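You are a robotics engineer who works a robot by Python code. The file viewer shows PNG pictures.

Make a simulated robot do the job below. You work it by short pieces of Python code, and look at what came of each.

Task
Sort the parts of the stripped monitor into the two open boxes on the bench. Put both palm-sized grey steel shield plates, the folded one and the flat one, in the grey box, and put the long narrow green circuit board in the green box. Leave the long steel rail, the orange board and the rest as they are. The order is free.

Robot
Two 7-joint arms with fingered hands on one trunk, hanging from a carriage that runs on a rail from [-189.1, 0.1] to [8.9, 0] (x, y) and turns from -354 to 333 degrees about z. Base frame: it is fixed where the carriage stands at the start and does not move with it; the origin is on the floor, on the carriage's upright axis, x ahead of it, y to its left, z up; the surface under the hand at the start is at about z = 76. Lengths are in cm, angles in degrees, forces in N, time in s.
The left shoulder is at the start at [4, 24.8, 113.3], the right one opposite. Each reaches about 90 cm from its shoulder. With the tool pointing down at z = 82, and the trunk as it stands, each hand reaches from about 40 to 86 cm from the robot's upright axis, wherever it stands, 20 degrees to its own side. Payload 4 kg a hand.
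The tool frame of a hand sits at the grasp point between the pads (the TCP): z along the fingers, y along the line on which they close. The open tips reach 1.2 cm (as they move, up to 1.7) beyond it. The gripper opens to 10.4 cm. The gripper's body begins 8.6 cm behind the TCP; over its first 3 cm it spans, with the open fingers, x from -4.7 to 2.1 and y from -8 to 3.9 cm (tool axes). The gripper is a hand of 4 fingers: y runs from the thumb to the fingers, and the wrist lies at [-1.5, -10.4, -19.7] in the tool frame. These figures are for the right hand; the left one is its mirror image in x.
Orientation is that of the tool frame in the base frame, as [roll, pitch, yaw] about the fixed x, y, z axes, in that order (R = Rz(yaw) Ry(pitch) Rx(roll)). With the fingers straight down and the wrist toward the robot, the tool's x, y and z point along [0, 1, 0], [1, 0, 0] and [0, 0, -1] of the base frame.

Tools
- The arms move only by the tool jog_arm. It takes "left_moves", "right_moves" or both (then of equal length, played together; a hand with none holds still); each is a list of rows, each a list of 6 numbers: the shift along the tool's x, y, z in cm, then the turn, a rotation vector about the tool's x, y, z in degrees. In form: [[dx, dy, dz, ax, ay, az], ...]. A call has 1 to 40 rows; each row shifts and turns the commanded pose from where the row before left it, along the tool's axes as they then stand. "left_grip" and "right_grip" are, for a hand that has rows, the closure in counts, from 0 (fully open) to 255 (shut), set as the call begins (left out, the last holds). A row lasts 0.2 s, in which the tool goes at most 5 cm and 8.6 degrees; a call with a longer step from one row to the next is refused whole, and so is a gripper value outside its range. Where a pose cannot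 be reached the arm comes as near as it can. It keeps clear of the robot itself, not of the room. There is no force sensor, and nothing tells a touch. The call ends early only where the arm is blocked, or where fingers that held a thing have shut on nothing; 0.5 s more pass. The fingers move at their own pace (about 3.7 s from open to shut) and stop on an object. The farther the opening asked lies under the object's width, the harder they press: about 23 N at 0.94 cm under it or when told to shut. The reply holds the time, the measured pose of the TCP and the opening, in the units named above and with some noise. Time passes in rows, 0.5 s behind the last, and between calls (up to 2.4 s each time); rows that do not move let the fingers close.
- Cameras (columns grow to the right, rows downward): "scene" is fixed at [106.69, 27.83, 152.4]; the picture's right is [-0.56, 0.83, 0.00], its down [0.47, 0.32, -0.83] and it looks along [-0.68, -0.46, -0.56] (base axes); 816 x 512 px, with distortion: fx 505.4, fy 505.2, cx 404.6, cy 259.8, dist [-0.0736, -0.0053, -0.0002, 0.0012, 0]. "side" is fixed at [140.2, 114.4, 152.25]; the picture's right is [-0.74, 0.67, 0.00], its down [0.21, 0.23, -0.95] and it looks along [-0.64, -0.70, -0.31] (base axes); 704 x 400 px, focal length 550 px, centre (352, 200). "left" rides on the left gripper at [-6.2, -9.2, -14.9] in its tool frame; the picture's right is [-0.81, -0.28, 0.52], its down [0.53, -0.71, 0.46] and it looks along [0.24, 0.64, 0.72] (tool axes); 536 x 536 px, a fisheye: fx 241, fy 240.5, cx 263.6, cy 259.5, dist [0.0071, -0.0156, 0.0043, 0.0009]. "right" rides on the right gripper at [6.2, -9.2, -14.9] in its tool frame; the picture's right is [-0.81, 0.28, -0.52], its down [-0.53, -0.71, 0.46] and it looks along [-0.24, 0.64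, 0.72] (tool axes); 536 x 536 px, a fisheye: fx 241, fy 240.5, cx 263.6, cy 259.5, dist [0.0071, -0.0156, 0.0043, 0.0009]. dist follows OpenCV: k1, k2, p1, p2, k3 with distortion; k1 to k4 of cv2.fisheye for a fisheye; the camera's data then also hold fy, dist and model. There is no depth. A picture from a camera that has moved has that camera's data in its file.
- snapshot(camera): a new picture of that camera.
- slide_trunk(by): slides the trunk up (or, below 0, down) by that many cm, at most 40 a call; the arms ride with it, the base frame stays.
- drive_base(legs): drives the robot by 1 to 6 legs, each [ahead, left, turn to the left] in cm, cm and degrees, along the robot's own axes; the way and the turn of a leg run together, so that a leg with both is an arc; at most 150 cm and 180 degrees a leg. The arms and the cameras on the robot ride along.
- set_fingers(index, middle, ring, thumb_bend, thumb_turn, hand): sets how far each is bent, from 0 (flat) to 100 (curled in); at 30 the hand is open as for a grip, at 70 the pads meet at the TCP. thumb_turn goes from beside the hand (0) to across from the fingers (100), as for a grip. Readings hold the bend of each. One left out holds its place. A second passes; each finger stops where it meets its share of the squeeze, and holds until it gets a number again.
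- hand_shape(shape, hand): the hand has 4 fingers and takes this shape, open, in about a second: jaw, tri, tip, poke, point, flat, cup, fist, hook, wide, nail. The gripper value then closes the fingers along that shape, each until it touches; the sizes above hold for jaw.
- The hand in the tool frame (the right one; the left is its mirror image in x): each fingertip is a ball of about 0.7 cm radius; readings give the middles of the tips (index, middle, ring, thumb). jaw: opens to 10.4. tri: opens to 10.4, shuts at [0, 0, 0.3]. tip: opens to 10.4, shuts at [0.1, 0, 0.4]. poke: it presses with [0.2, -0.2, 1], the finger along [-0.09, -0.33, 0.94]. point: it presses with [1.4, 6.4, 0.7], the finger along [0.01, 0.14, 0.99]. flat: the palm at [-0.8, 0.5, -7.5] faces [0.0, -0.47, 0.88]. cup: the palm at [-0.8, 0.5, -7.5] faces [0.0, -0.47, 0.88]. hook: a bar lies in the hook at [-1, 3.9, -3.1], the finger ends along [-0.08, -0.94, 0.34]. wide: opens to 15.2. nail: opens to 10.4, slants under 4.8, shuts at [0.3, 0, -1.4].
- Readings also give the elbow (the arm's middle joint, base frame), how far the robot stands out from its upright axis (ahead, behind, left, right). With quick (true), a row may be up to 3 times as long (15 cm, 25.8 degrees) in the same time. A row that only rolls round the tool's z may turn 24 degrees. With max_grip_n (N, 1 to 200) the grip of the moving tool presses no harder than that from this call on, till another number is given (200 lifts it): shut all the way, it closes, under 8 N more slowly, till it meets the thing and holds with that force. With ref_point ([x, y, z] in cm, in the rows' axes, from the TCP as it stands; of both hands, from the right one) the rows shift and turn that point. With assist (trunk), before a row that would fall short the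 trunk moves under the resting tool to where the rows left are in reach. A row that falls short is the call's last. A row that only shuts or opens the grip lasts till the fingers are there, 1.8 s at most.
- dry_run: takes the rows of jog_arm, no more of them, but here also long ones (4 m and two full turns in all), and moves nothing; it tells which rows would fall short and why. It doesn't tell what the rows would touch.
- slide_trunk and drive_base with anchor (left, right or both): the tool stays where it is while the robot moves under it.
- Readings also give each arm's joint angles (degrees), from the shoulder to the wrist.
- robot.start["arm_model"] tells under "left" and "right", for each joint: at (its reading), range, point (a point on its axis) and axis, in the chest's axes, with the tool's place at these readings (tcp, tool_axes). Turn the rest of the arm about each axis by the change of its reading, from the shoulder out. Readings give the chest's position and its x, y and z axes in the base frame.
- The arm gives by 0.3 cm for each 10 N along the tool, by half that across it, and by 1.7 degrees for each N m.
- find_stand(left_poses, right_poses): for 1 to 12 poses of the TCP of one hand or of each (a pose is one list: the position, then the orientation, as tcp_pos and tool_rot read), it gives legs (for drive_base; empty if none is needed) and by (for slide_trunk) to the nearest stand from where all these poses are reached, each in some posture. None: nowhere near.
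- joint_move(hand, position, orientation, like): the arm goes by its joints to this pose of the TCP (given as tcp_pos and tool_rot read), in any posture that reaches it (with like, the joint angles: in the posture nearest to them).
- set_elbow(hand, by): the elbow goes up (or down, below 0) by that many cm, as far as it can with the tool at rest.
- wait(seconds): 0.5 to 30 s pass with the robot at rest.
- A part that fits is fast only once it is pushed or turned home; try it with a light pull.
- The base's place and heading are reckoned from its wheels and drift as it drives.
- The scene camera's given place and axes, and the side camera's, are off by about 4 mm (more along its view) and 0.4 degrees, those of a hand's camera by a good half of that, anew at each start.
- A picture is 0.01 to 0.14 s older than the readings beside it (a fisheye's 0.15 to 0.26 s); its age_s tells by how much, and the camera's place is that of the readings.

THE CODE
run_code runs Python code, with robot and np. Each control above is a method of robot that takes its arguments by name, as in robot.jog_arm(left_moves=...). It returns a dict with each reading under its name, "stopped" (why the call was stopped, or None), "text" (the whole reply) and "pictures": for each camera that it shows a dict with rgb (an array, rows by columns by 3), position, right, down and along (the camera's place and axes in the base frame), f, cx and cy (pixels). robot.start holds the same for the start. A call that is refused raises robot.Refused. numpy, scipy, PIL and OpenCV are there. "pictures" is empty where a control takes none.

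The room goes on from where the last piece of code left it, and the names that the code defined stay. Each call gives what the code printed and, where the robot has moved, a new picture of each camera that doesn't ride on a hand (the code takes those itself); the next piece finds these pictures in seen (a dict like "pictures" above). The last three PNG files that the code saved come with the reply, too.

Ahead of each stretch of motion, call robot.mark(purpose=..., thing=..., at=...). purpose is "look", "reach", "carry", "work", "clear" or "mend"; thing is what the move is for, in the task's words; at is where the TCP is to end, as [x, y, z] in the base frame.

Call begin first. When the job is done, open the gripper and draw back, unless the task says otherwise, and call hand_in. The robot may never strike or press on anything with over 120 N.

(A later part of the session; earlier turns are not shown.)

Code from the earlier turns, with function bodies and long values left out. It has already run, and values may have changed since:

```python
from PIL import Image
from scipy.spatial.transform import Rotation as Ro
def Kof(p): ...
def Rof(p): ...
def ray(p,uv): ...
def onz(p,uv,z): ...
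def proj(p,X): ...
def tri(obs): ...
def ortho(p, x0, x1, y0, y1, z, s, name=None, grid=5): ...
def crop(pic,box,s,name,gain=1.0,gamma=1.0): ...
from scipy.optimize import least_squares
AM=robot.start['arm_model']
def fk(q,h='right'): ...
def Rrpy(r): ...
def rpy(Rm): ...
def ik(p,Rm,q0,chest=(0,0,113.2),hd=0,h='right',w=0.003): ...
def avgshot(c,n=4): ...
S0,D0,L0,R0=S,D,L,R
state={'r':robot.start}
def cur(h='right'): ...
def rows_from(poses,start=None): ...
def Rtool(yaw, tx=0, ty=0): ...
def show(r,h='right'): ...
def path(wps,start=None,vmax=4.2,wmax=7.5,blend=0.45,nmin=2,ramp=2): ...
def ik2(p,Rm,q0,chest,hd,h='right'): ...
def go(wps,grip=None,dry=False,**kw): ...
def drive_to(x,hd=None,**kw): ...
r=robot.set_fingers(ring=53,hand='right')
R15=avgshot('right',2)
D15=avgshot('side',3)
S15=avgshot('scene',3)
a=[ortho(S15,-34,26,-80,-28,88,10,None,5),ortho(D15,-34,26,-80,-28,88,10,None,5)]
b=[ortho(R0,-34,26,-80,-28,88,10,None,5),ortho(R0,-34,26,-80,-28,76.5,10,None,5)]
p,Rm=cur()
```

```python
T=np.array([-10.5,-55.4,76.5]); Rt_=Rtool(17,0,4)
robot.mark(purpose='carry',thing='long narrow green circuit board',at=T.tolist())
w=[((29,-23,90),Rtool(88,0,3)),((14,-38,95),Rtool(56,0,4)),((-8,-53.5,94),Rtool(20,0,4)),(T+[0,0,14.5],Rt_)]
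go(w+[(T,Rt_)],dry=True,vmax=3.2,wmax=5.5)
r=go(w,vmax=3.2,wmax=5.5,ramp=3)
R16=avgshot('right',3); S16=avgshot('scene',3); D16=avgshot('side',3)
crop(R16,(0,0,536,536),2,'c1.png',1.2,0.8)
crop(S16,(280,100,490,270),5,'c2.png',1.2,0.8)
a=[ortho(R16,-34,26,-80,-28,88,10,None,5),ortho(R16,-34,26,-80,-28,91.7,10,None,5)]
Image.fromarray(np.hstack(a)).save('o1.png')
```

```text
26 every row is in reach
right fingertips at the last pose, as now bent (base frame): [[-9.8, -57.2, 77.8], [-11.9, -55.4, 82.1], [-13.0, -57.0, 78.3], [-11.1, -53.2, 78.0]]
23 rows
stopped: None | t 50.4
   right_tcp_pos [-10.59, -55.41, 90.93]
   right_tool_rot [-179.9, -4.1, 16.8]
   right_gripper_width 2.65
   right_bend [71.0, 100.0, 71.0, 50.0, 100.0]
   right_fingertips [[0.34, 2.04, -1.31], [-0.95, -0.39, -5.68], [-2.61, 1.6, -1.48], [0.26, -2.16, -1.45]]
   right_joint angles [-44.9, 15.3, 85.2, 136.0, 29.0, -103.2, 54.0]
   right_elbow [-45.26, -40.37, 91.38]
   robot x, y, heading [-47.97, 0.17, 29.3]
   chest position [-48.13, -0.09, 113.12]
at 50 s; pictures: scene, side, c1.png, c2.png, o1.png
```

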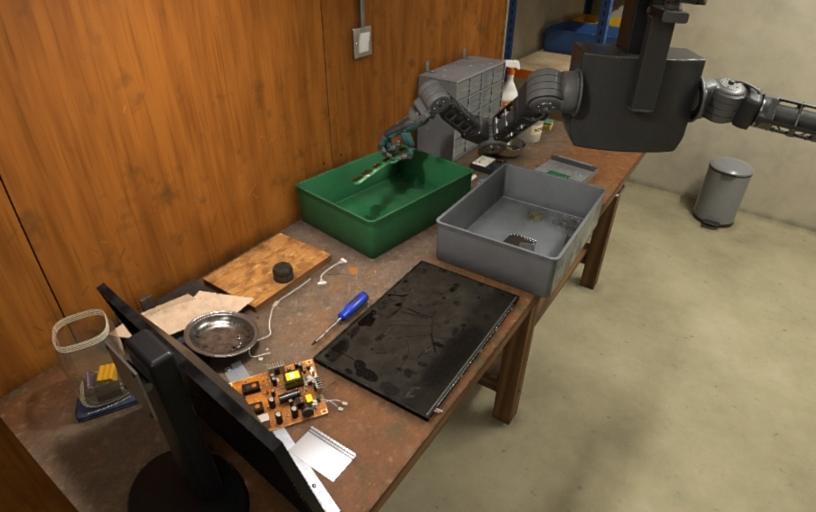

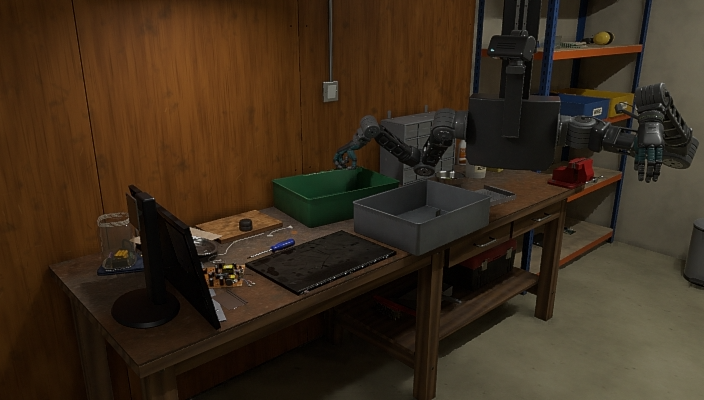

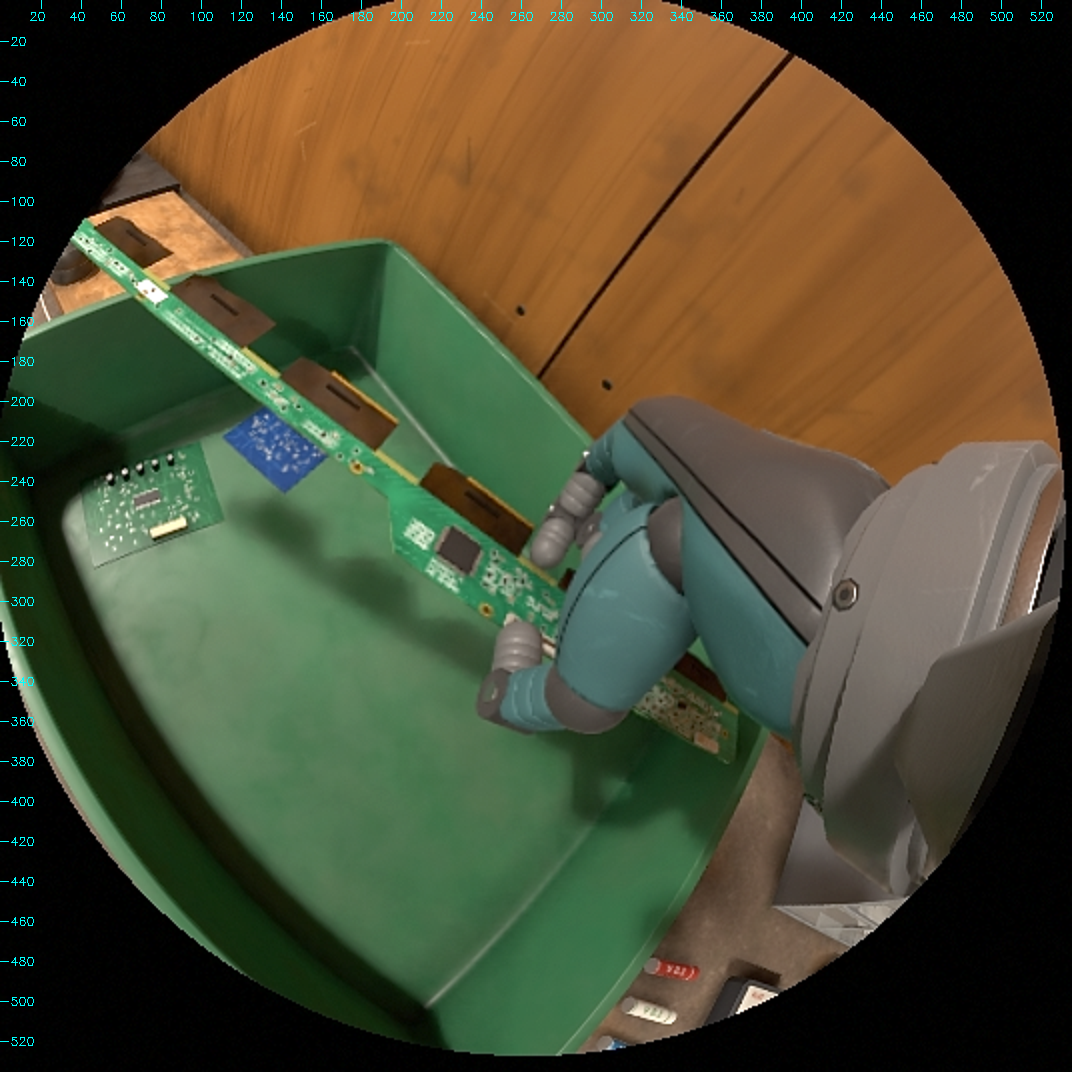

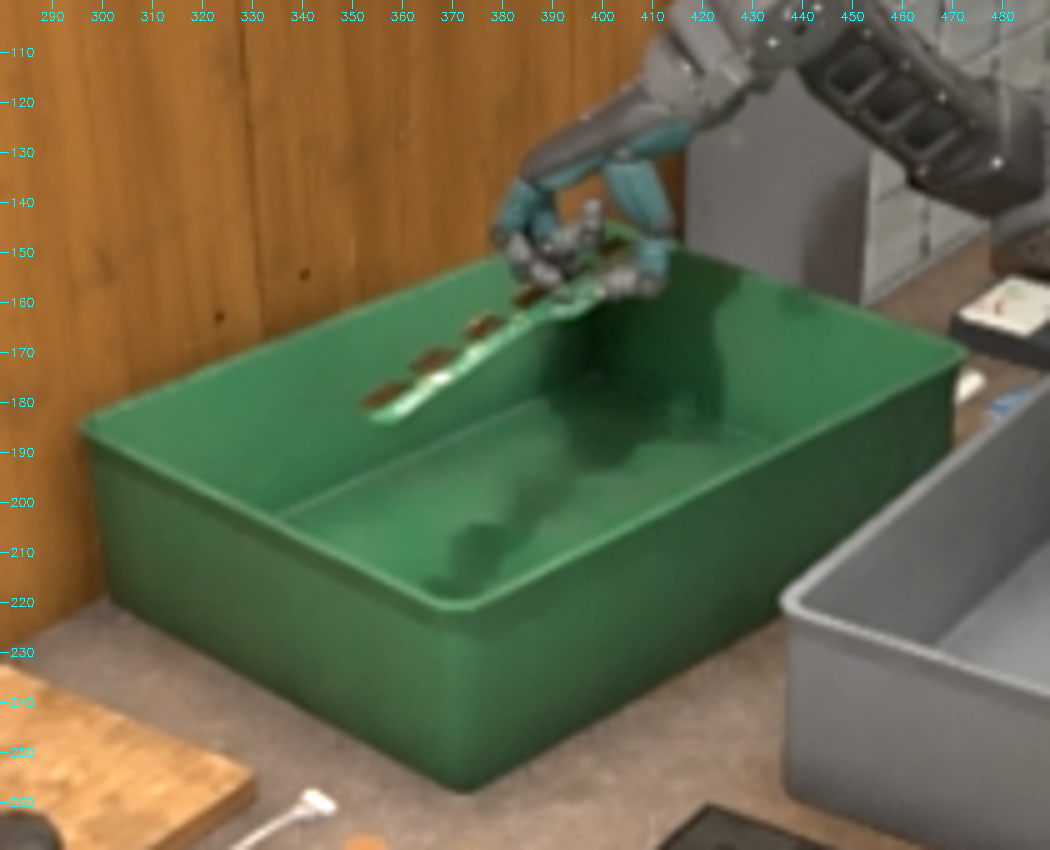

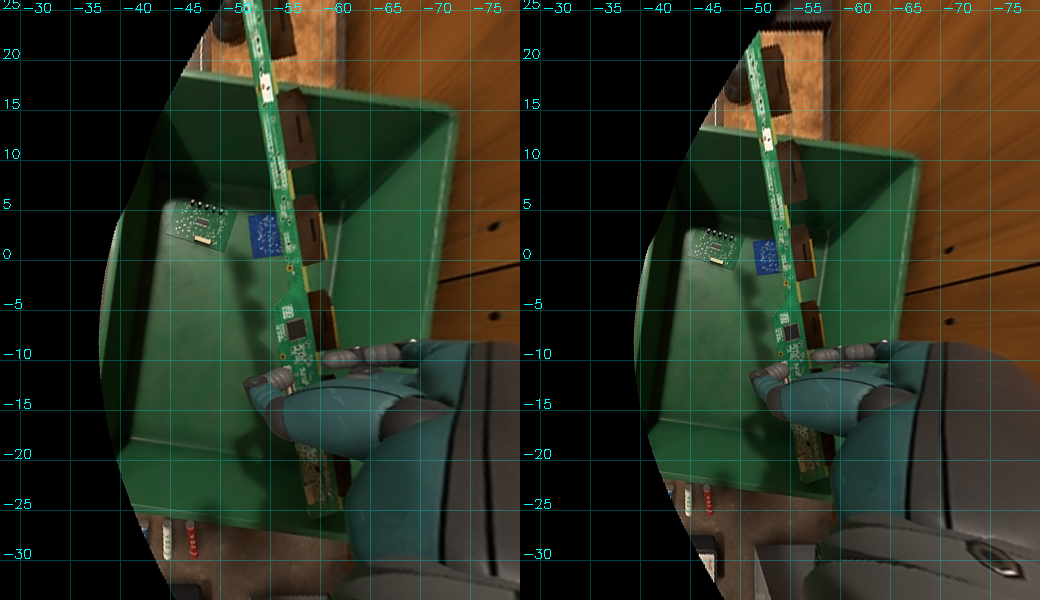

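```python
print('bottle',tri([(S16,(511,66)),(D16,(462,141))]))
r=robot.set_fingers(ring=77,hand='right'); show(r)
R17=avgshot('right',2)
crop(R17,(0,0,536,536),2,'c1.png',1.2,0.8)
# elbow circle
q=np.array(r['right_joint angles']); Rc=np.array(r['chest axes']).T; ch=np.array(r['chest position'])
_,_,pp=fk(q); pp=pp@Rc.T+ch; print(pp)
ax=(pp[5]-pp[1]); ax/=np.linalg.norm(ax)
for a in range(-90,91,15): print(a,pp[1]+Ro.from_rotvec(ax*np.radians(a)).apply(pp[3]-pp[1]))
```

```text
bottle (array([-93.06, -55.78,  97.47]), [array([-2.1, 15.1]), array([  1.7, -11.5])])
stopped: None | t 51.2
   right_tcp_pos [-10.57, -55.38, 90.95]
   right_tool_rot [-179.9, -4.1, 16.9]
   right_gripper_width 2.65
   right_bend [71.0, 100.0, 73.0, 50.0, 100.0]
   right_fingertips [[0.34, 2.04, -1.31], [-0.95, -0.39, -5.68], [-2.82, 0.87, -1.27], [0.26, -2.16, -1.45]]
   right_joint angles [-44.9, 15.4, 85.1, 136.0, 29.0, -103.2, 54.1]
   right_elbow [-45.26, -40.37, 91.38]
   robot x, y, heading [-47.97, 0.17, 29.3]
   chest position [-48.14, -0.08, 113.12]
[[-35.98 -13.48 113.12]
 [-32.45 -19.74 113.12]
 [-36.94 -25.25 106.48]
 [-45.32 -40.3   91.36]
 [-35.67 -44.1   96.7 ]
 [-16.31 -46.24 110.55]
 [-15.06 -49.31 106.16]]
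-90 [-42.73 -42.82 133.7 ]
-75 [-47.18 -44.94 127.6 ]
-60 [-50.19 -46.08 120.44]
-45 [-51.53 -46.15 112.71]
-30 [-51.13 -45.15 104.94]
-15 [-49.02 -43.16  97.66]
0 [-45.32 -40.3   91.36]
15 [-40.31 -36.77  86.47]
30 [-34.31 -32.81  83.33]
45 [-27.74 -28.7   82.14]
60 [-21.04 -24.7   83.  ]
75 [-14.68 -21.1   85.83]
90 [ -9.08 -18.14  90.46]
at 51 s; pictures: scene, side, c1.png
```

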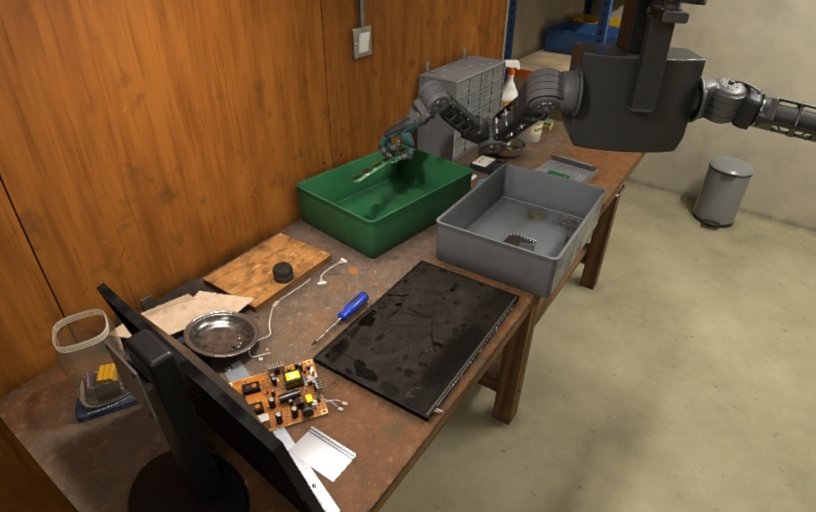

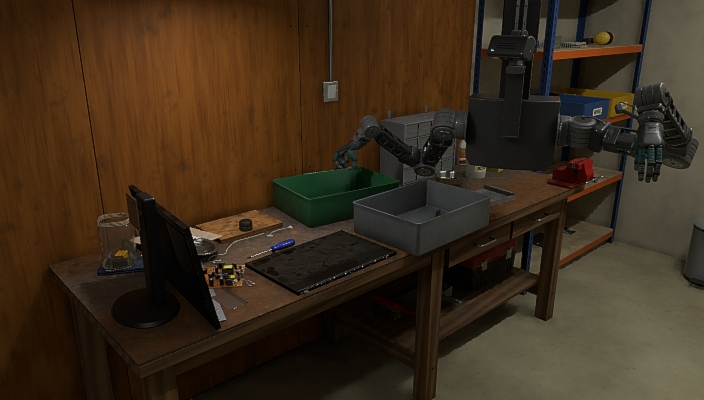

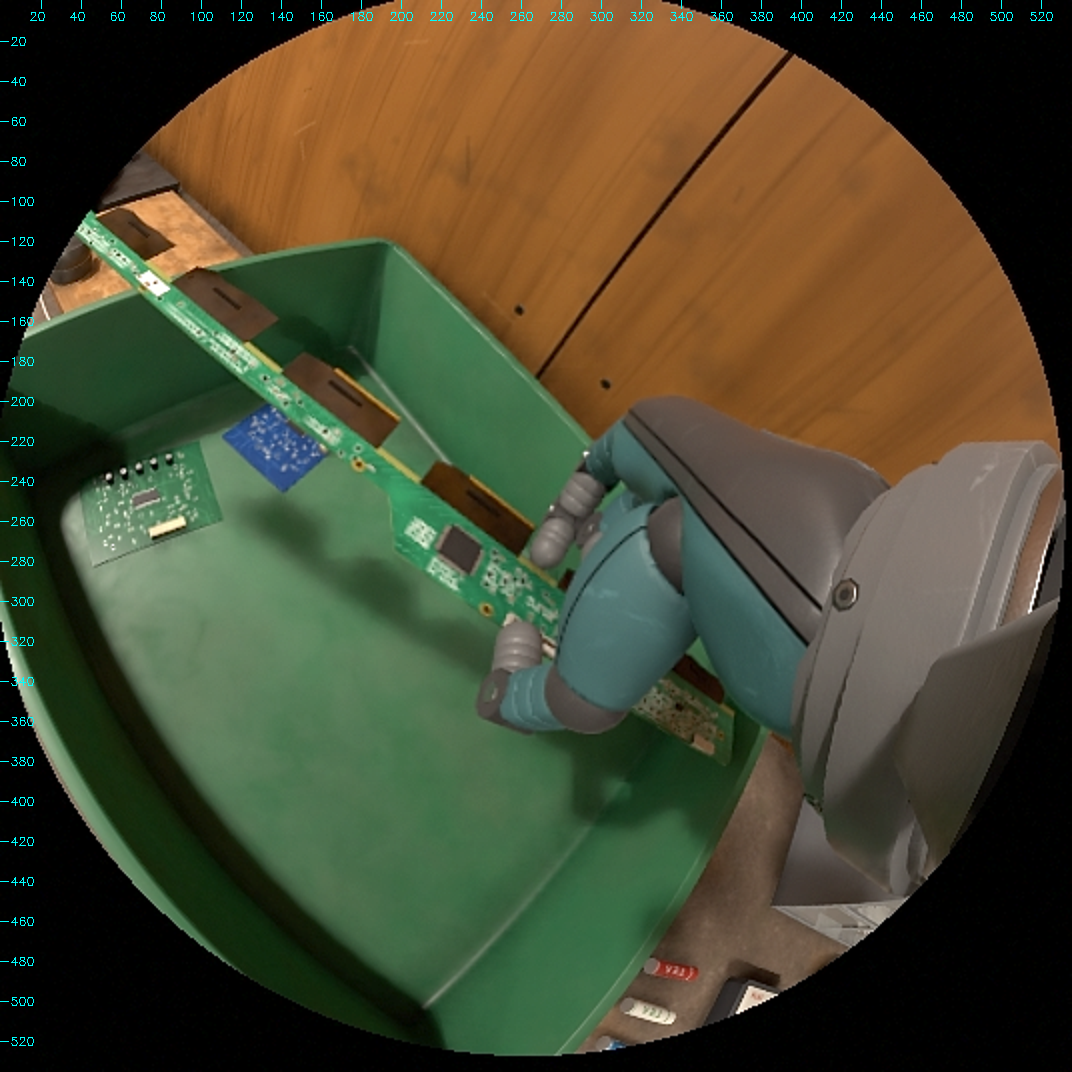

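```python
def ik3(p,Rm,q0,chest,hd,ez=None,h='right'):
    Rc=Ro.from_euler('z',hd,degrees=True).as_matrix()
    pc=Rc.T@(np.array(p)-chest); Rt=Rc.T@Rm
    rg=np.array(AM[h]['range'])
    def f(q):
        a,b,pts=fk(q,h)
        return np.r_[10*(a-pc), 200*Ro.from_matrix(b@Rt.T).as_rotvec(), 0.002*(q-q0), 0 if ez is None else 0.1*(pts[3,2]+chest[2]-ez)]
    s=least_squares(f,np.clip(q0,rg[:,0]+.1,rg[:,1]-.1),bounds=(rg[:,0],rg[:,1]))
    a,b,pts=fk(s.x,h)
    return s.x, np.linalg.norm(s.fun[:6])/10, pts@Rc.T+chest
def loop(c): 
    c=np.array(c,float); return np.vstack([np.linspace(c[i],c[(i+1)%4],60) for i in range(4)])
rims=np.vstack([loop([(19.8,-41.7,88),(15.2,-73.3,88),(-28.3,-67,88),(-23.7,-35.4,88)]),loop([(9.5,-28.8,88),(9,3,88),(-35.1,2,88),(-34.5,-29.8,88)])])
def clr(pp):
    seg=np.vstack([np.linspace(pp[3],pp[4],10),np.linspace(pp[4],pp[5],20),np.linspace(pp[1],pp[3],20)])
    return np.min(np.linalg.norm(seg[:,None]-rims[None],axis=2)).round(1)
p,Rm=cur(); Rt_=Rtool(17,0,-1)
for cz,hd in [(113.1,29.3),(123,29.3),(128,29.3),(133,29.3),(113.1,10),(113.1,0)]:
  for ez in [None,130]:
    q1,e1,pp1=ik3(p,Rm,q,(-48.1,0,cz),hd,ez)
    q2,e2,pp2=ik3(T,Rt_,q1,(-48.1,0,cz),hd,None)
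    print(cz,hd,ez,'| now',q1.round(0),pp1[3],'| down',q2.round(0),round(e2,2),pp2[3],clr(pp2))
S17=avgshot('scene',3); D17=avgshot('side',3)
crop(D17,(290,105,410,205),9,'c2.png',2.0,0.7)
crop(S17,(335,120,435,200),10,'c3.png',1.3,0.7)
```

```text
113.1 29.3 None | now [ -45.   15.   85.  136.   29. -103.   54.] [-45.37 -40.24  91.34] | down [-45.   7.  65. 127.  12. -86.  57.] 0.0 [-47.89 -36.    89.47] 5.3
113.1 29.3 130 | now [-66.  17.  85. 136.  41. -92.  70.] [-50.17 -44.04 100.61] | down [-62.  16.  61. 127.  21. -81.  74.] 0.0 [-49.78 -42.53  97.58] 8.2
123 29.3 None | now [-44.   6.  73. 132.  19. -88.  55.] [-48.15 -35.74  99.37] | down [-40.   2.  58. 115.   3. -72.  58.] 0.0 [-47.42 -32.67  97.11] 7.7
123 29.3 130 | now [-66.  14.  68. 132.  28. -79.  75.] [-51.44 -42.44 109.42] | down [-57.  15.  49. 115.  10. -70.  79.] 0.0 [-48.65 -41.12 104.53] 10.0
128 29.3 None | now [-43.   3.  67. 127.  14. -81.  55.] [-48.67 -33.88 103.55] | down [-37.   1.  55. 108.  -1. -66.  59.] 0.0 [-46.53 -31.37 101.02] 8.9
128 29.3 130 | now [-66.  14.  60. 127.  22. -73.  79.] [-51.27 -42.38 114.08] | down [-54.  16.  43. 108.   6. -65.  82.] 0.0 [-47.47 -40.86 108.28] 10.9
133 29.3 None | now [-41.   1.  63. 122.   9. -73.  56.] [-48.65 -32.28 107.67] | down [-33.   1.  54.  99.  -5. -59.  60.] 0.0 [-45.18 -30.32 104.94] 10.0
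133 29.3 130 | now [-66.  16.  53. 122.  17. -67.  84.] [-50.49 -42.9  118.91] | down [-51.  18.  37.  99.   2. -59.  87.] 0.0 [-45.77 -40.96 112.2 ] 11.7
113.1 10 None | now [ -34.   41.   56.  133.   27. -108.   68.] [-47.08 -48.62  93.31] | down [-38.  36.  38. 124.  13. -92.  74.] 0.0 [-49.68 -46.52  91.95] 6.2
113.1 10 130 | now [-66.  52.  71. 133.  42. -95.  87.] [-50.48 -53.49 105.04] | down [-66.  58.  45. 124.  29. -82.  98.] 0.0 [-47.79 -54.28 104.9 ] 10.5
113.1 0 None | now [ -16.   50.   33.  128.   24. -110.   70.] [-46.93 -50.66  93.43] | down [-21.  45.  19. 119.  12. -95.  75.] 0.0 [-49.49 -48.42  91.27] 5.9
113.1 0 130 | now [-66.  72.  65. 128.  46. -92.  95.] [-50.08 -56.61 109.03] | down [-66.  83.  39. 119.  37. -79. 110.] 0.0 [-45.01 -57.27 110.1 ] 12.0
at 51 s; pictures: c2.png, c3.png
```

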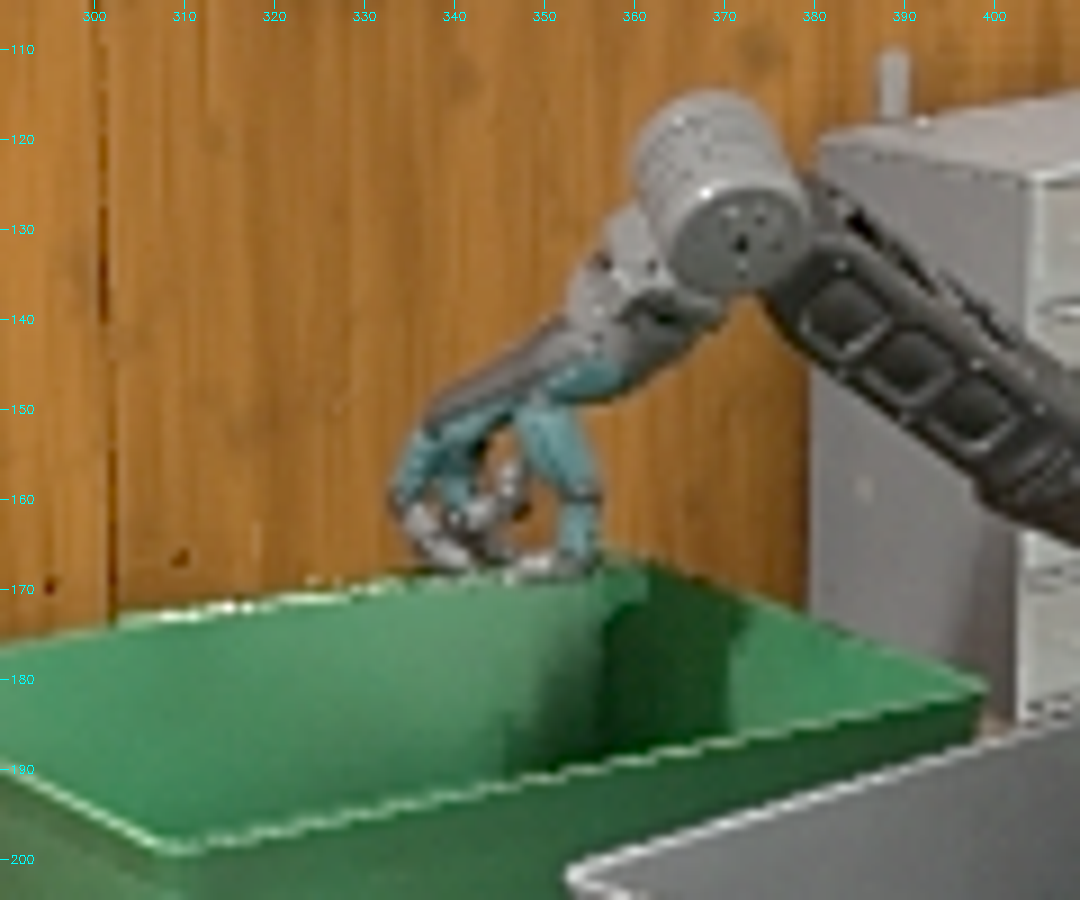

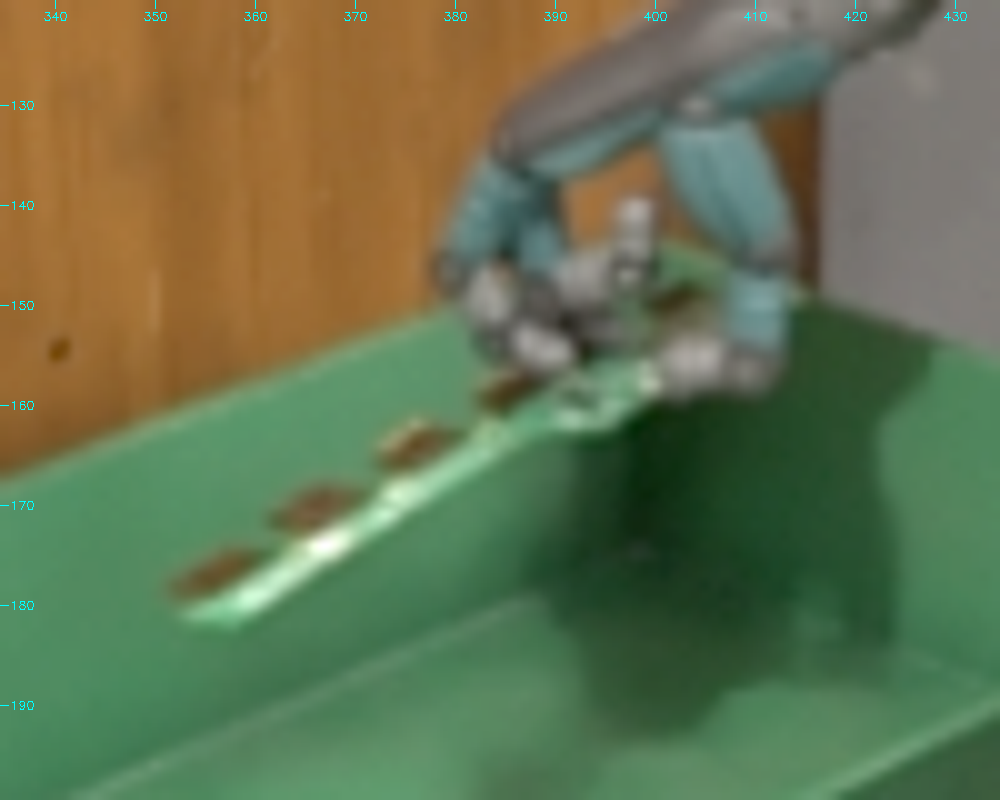

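```python
r=robot.slide_trunk(by=17,anchor='right'); show(r)
R18=avgshot('right',3); S18=avgshot('scene',3); D18=avgshot('side',3)
crop(R18,(0,0,536,536),2,'c1.png',1.2,0.8)
crop(S18,(335,120,435,200),10,'c3.png',1.3,0.7)
print(tri([(S17,(355.5,181.5)),(R17,(41.5,109)),(D17,(302,173.5))]))
print(tri([(R17,(362,382)),(D17,(361,171.5))]))
ortho(R18,-34,26,-80,-28,76.4,15,'o1.png',5);
```

```text
stopped: None | t 54.3
   right_tcp_pos [-10.51, -55.26, 90.96]
   right_tool_rot [-179.9, -4.1, 16.9]
   right_gripper_width 2.66
   right_bend [71.0, 100.0, 73.0, 50.0, 100.0]
   right_fingertips [[0.32, 1.88, -1.22], [-0.95, -0.39, -5.68], [-2.84, 0.77, -1.3], [0.26, -2.16, -1.45]]
   right_joint angles [-43.0, 2.2, 65.2, 125.0, 11.9, -77.5, 56.7]
   right_elbow [-48.88, -33.81, 105.72]
   robot x, y, heading [-47.97, 0.17, 29.3]
   chest position [-48.14, -0.0, 130.2]
(array([ 15.63, -50.23,  95.39]), [array([-2.6,  1.7]), array([-0. , -2.3]), array([ 2.1, -0.5])])
(array([-25.31, -59.96,  86.79]), [array([-4.2, -8. ]), array([ 2.4, -0.6])])
at 54 s; pictures: scene, side, c1.png, c3.png, o1.png
```

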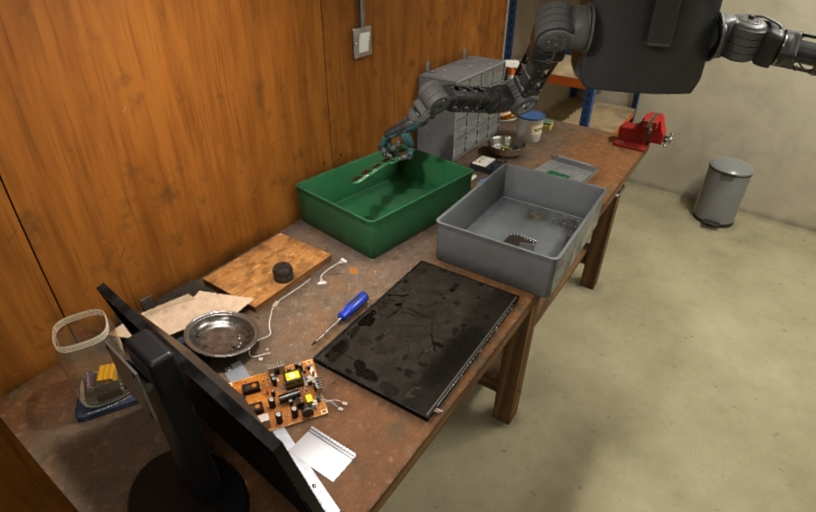

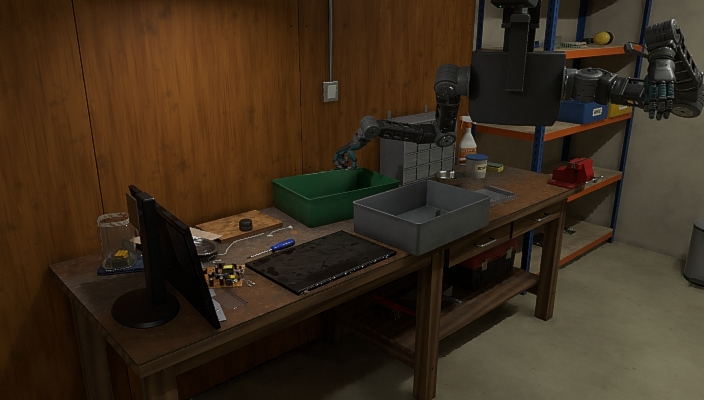

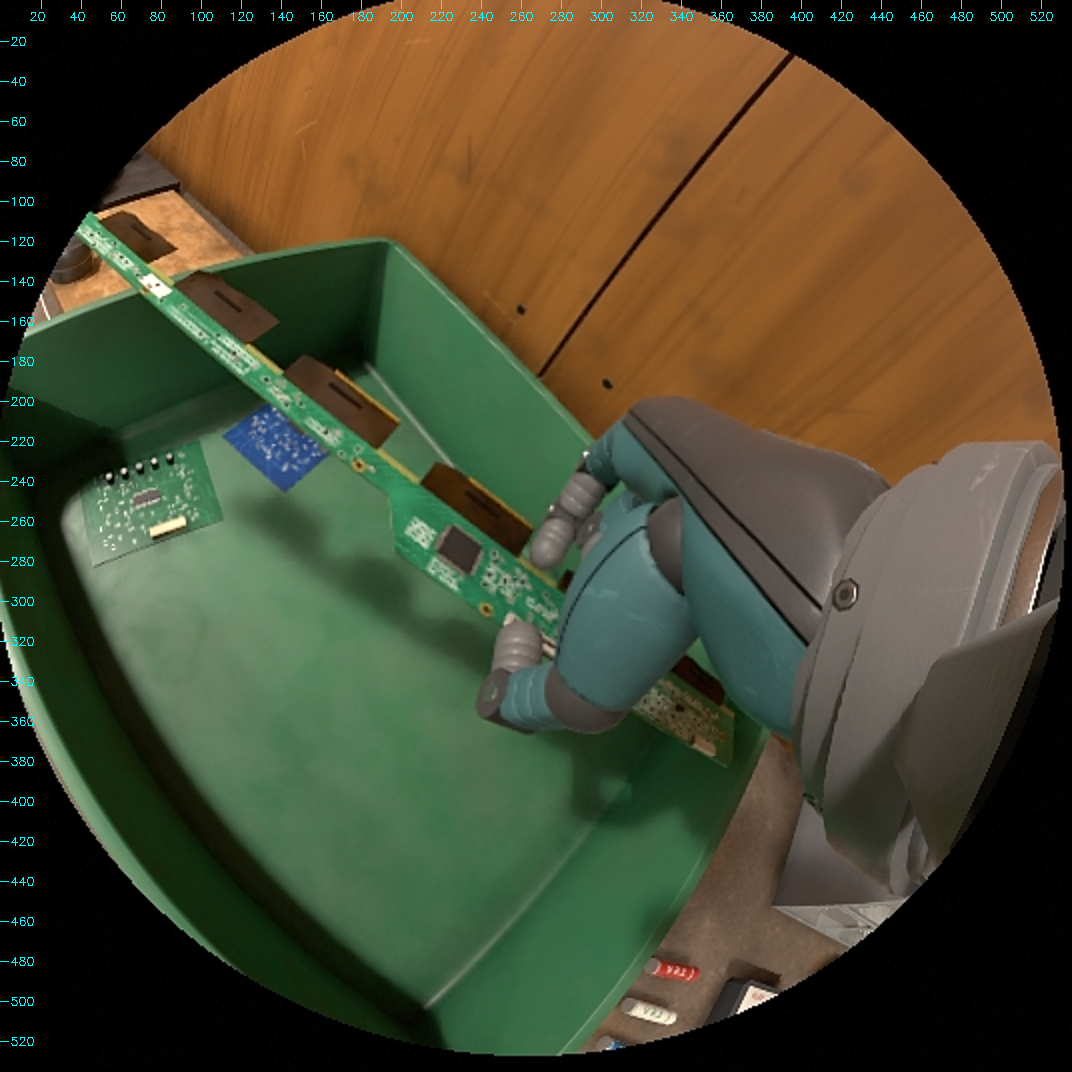

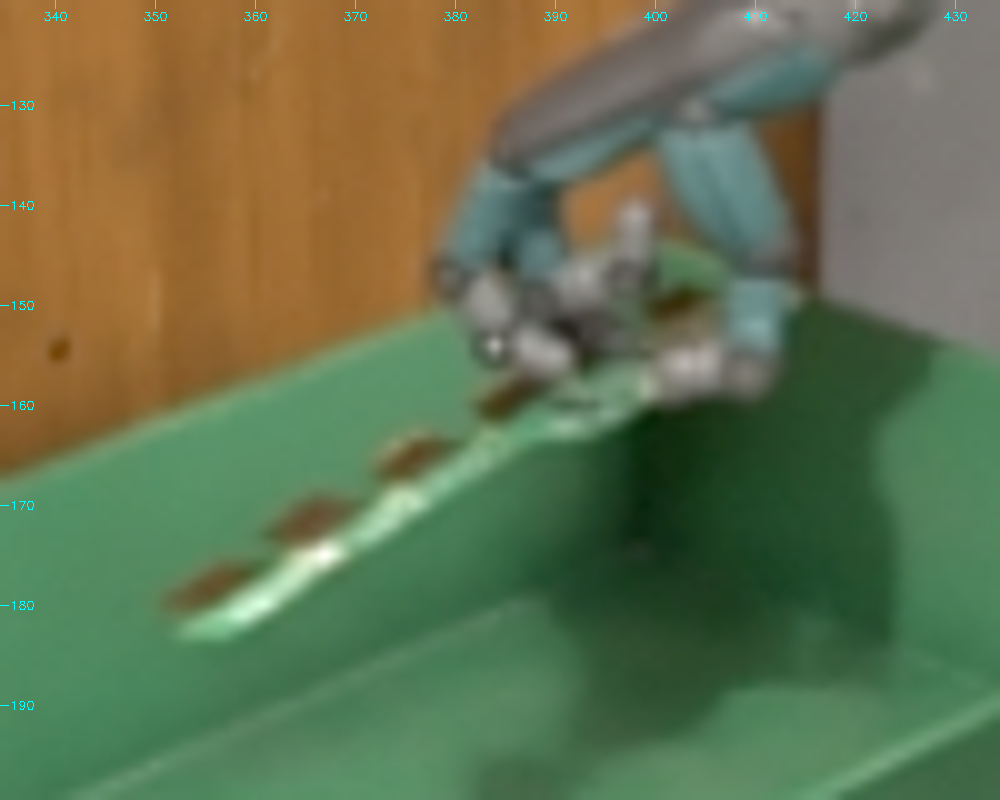

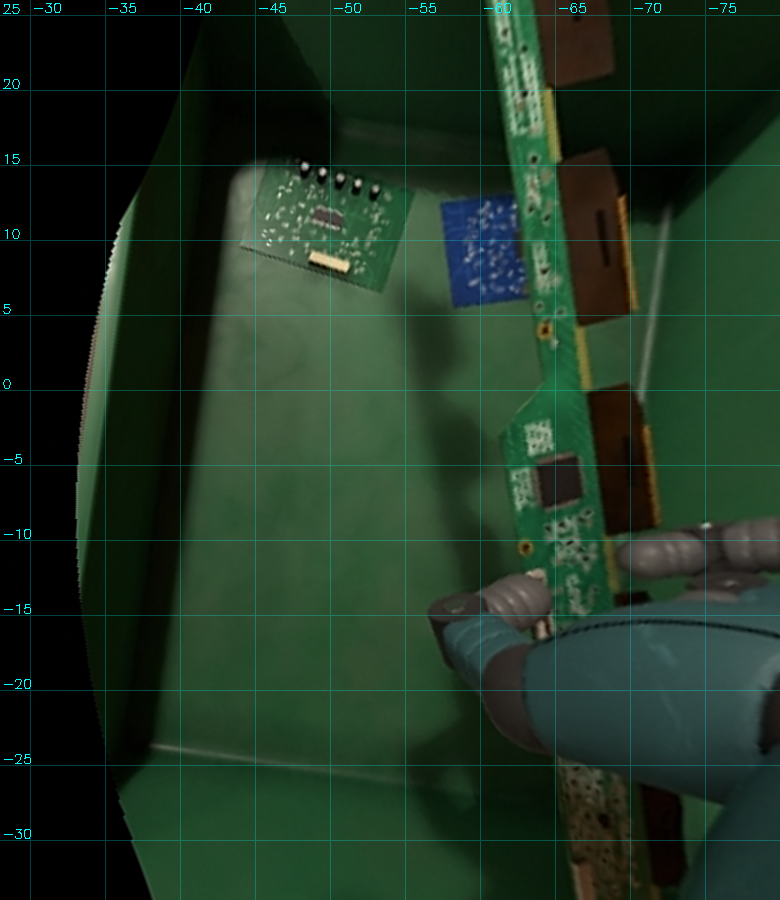

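```python
T=np.array([-10.8,-55.3,76.55]); Rt_=Rtool(18,0,-1)
robot.mark(purpose='carry',thing='long narrow green circuit board',at=T.tolist())
r=go([(T,Rt_)],vmax=2.6,ramp=2)
if r['stopped'] is None:
    robot.mark(purpose='clear',thing='long narrow green circuit board',at=(T+[0,0,4]).tolist())
    r=robot.jog_arm(right_moves=[[0]*6]*3+[[0,0,-0.5,0,0,0],[0,0,-1.2,0,0,0],[0,0,-2,0,0,0]],right_grip=140); show(r)
R19=avgshot('right',2); S19=avgshot('scene',2)
crop(R19,(0,0,536,536),2,'c1.png',1.2,0.8)
crop(S19,(280,100,490,270),5,'c2.png',1.2,0.8)
```

```text
8 rows
stopped: None | t 56.3
   right_tcp_pos [-10.85, -55.4, 76.62]
   right_tool_rot [-180.0, 1.0, 17.8]
   right_gripper_width 2.66
   right_bend [71.0, 100.0, 73.0, 50.0, 100.0]
   right_fingertips [[0.32, 1.88, -1.22], [-0.95, -0.39, -5.68], [-2.84, 0.77, -1.3], [0.26, -2.16, -1.45]]
   right_joint angles [-42.4, 5.5, 49.6, 104.8, -0.1, -62.0, 67.1]
   right_elbow [-47.45, -34.18, 105.27]
   robot x, y, heading [-47.97, 0.17, 29.3]
   chest position [-48.09, 0.1, 130.3]
stopped: None | t 58.5
   right_tcp_pos [-10.7, -55.39, 80.21]
   right_tool_rot [-180.0, 0.9, 17.8]
   right_gripper_width 4.72
   right_bend [60.0, 93.0, 95.0, 39.0, 100.0]
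   right_fingertips [[0.05, 3.1, -1.35], [-0.84, -0.45, -4.74], [-2.46, -0.65, -5.52], [0.14, -3.03, -1.43]]
   right_joint angles [-44.4, 5.4, 52.2, 110.8, 2.9, -66.6, 65.3]
   right_elbow [-48.06, -34.52, 105.88]
   robot x, y, heading [-47.97, 0.17, 29.3]
   chest position [-48.08, 0.09, 130.3]
at 59 s; pictures: scene, side, c1.png, c2.png
```

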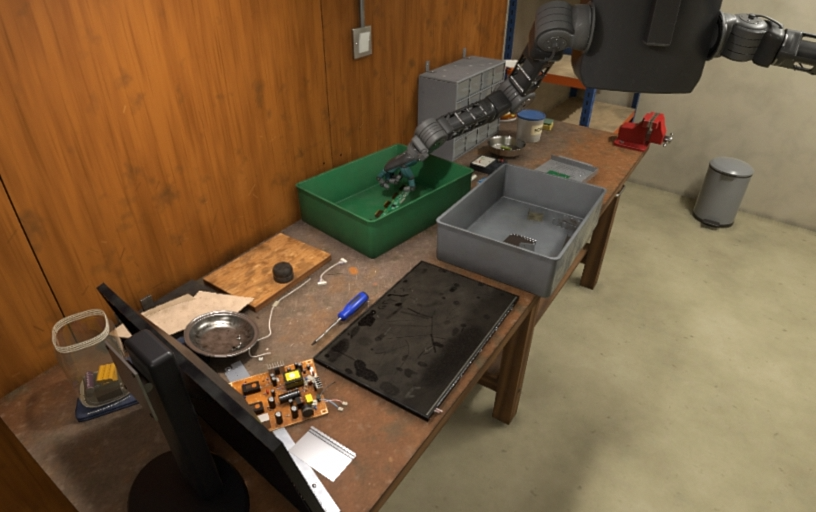

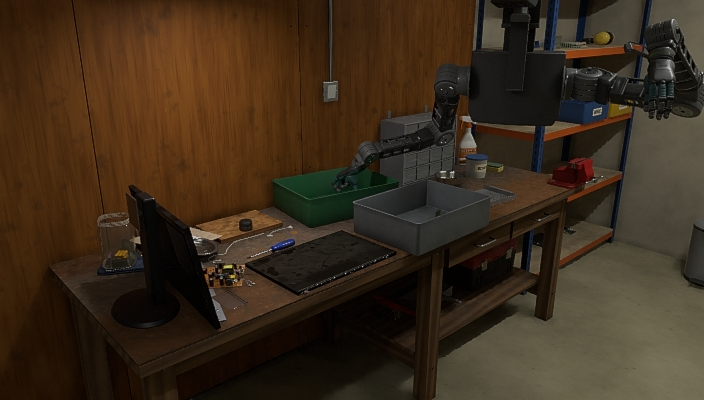

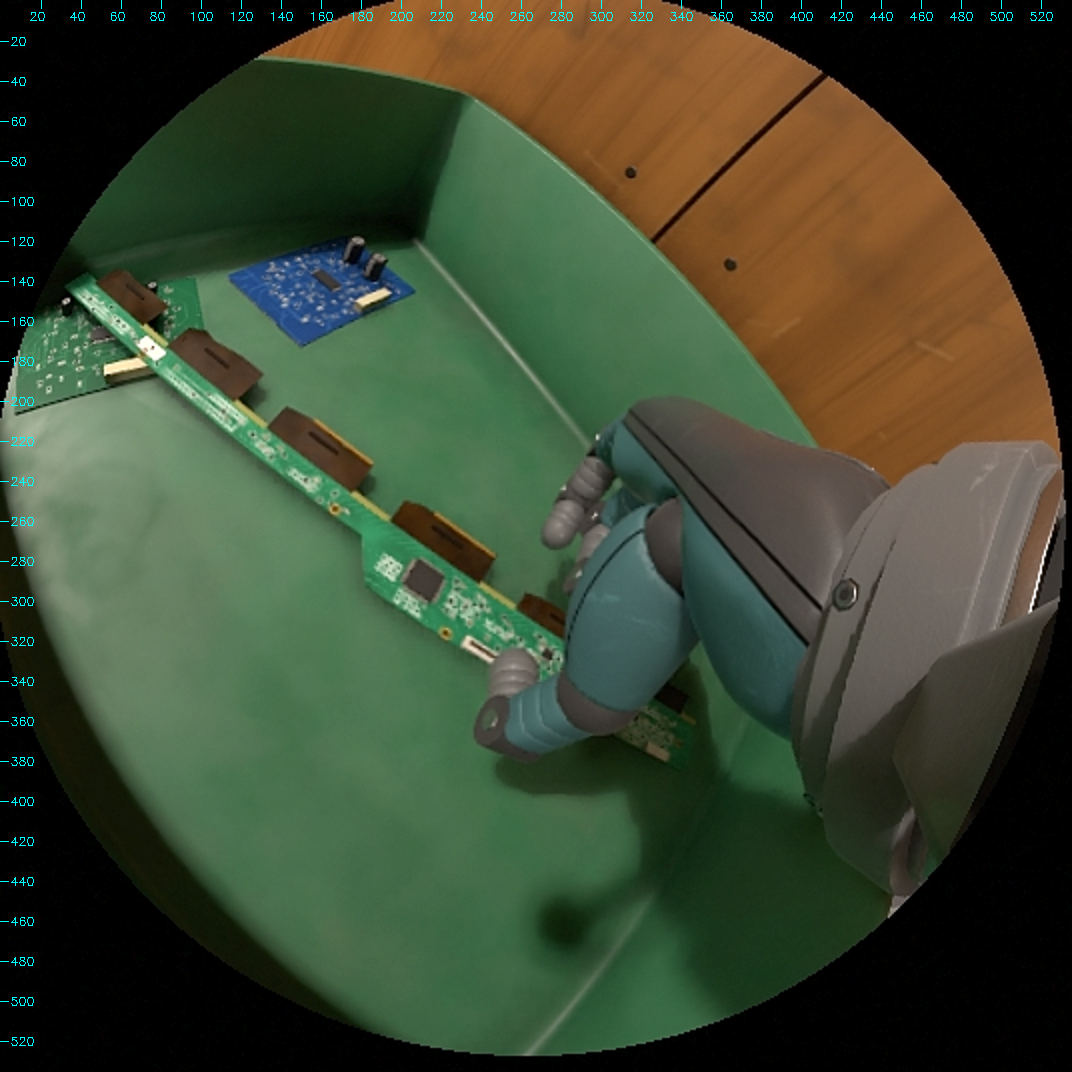

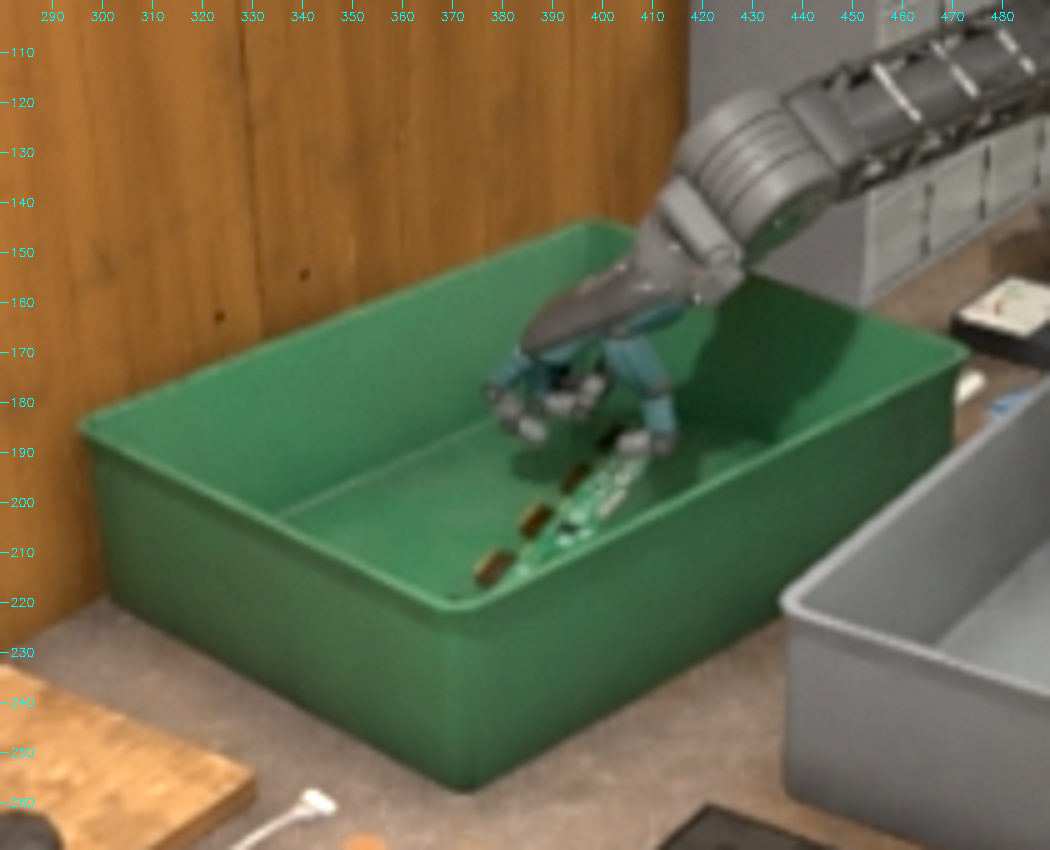

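```python
F=np.array([71.45,-13.15,75.8]); Rf=Rtool(90)
robot.mark(purpose='reach',thing='flat steel shield plate',at=F.tolist())
r=go([((-8,-52,96),Rtool(25)),((4,-32,98),Rtool(60)),((16,-13.2,95),Rf)],grip=92)
if r['stopped'] is None and r['right_elbow'][2]>96:
    r=drive_to(0)
    R20=avgshot('right',4); r_20=state['r']
    ortho(R20,62,84,-26,-2,76.1,40,'o1.png',2)
    go([(F+[-1.5,0,7],Rf),(F+[0,0,2.5],Rf),(F,Rf)],dry=True,vmax=3)
    S20=avgshot('scene',3); D20=avgshot('side',3)
    u,v=proj(D20,cur()[0])[0].astype(int); crop(D20,(u-45,v-60,u+45,v+20),12,'c2.png',2,0.7)
    crop(R20,(150,200,370,420),5,'c1.png',1.1,0.8)
```

```text
17 rows
stopped: None | t 62.4
   right_tcp_pos [15.97, -13.09, 94.99]
   right_tool_rot [-179.7, 0.4, 89.9]
   right_gripper_width 6.59
   right_bend [46.0, 93.0, 95.0, 40.0, 100.0]
   right_fingertips [[-0.01, 4.0, 0.01], [-0.84, -0.45, -4.74], [-2.46, -0.65, -5.52], [0.03, -4.12, -0.16]]
   right_joint angles [-1.8, 45.6, -0.7, 115.2, 20.5, -80.2, 47.0]
   right_elbow [-18.91, -38.63, 107.69]
   robot x, y, heading [-47.97, 0.18, 29.3]
   chest position [-48.12, 0.03, 130.38]
stopped: None | t 65.3
   right_tcp_pos [63.79, -12.94, 94.95]
   right_tool_rot [-179.6, 0.2, 90.1]
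   right_gripper_width 6.59
   right_bend [46.0, 93.0, 95.0, 40.0, 100.0]
   right_fingertips [[-0.01, 4.0, 0.01], [-0.84, -0.45, -4.74], [-2.46, -0.65, -5.52], [0.03, -4.12, -0.16]]
   right_joint angles [-2.0, 45.6, -0.5, 115.3, 20.5, -80.1, 46.9]
   right_elbow [28.66, -38.71, 107.67]
   robot x, y, heading [-0.5, -0.16, 29.4]
   chest position [-0.39, 0.03, 130.21]
9 every row is in reach
right fingertips at the last pose, as now bent (base frame): [[75.5, -13.3, 75.8], [71.1, -14.2, 80.5], [70.8, -15.8, 81.3], [67.4, -13.3, 75.9]]
at 65 s; pictures: scene, side, o1.png, c2.png, c1.png
```

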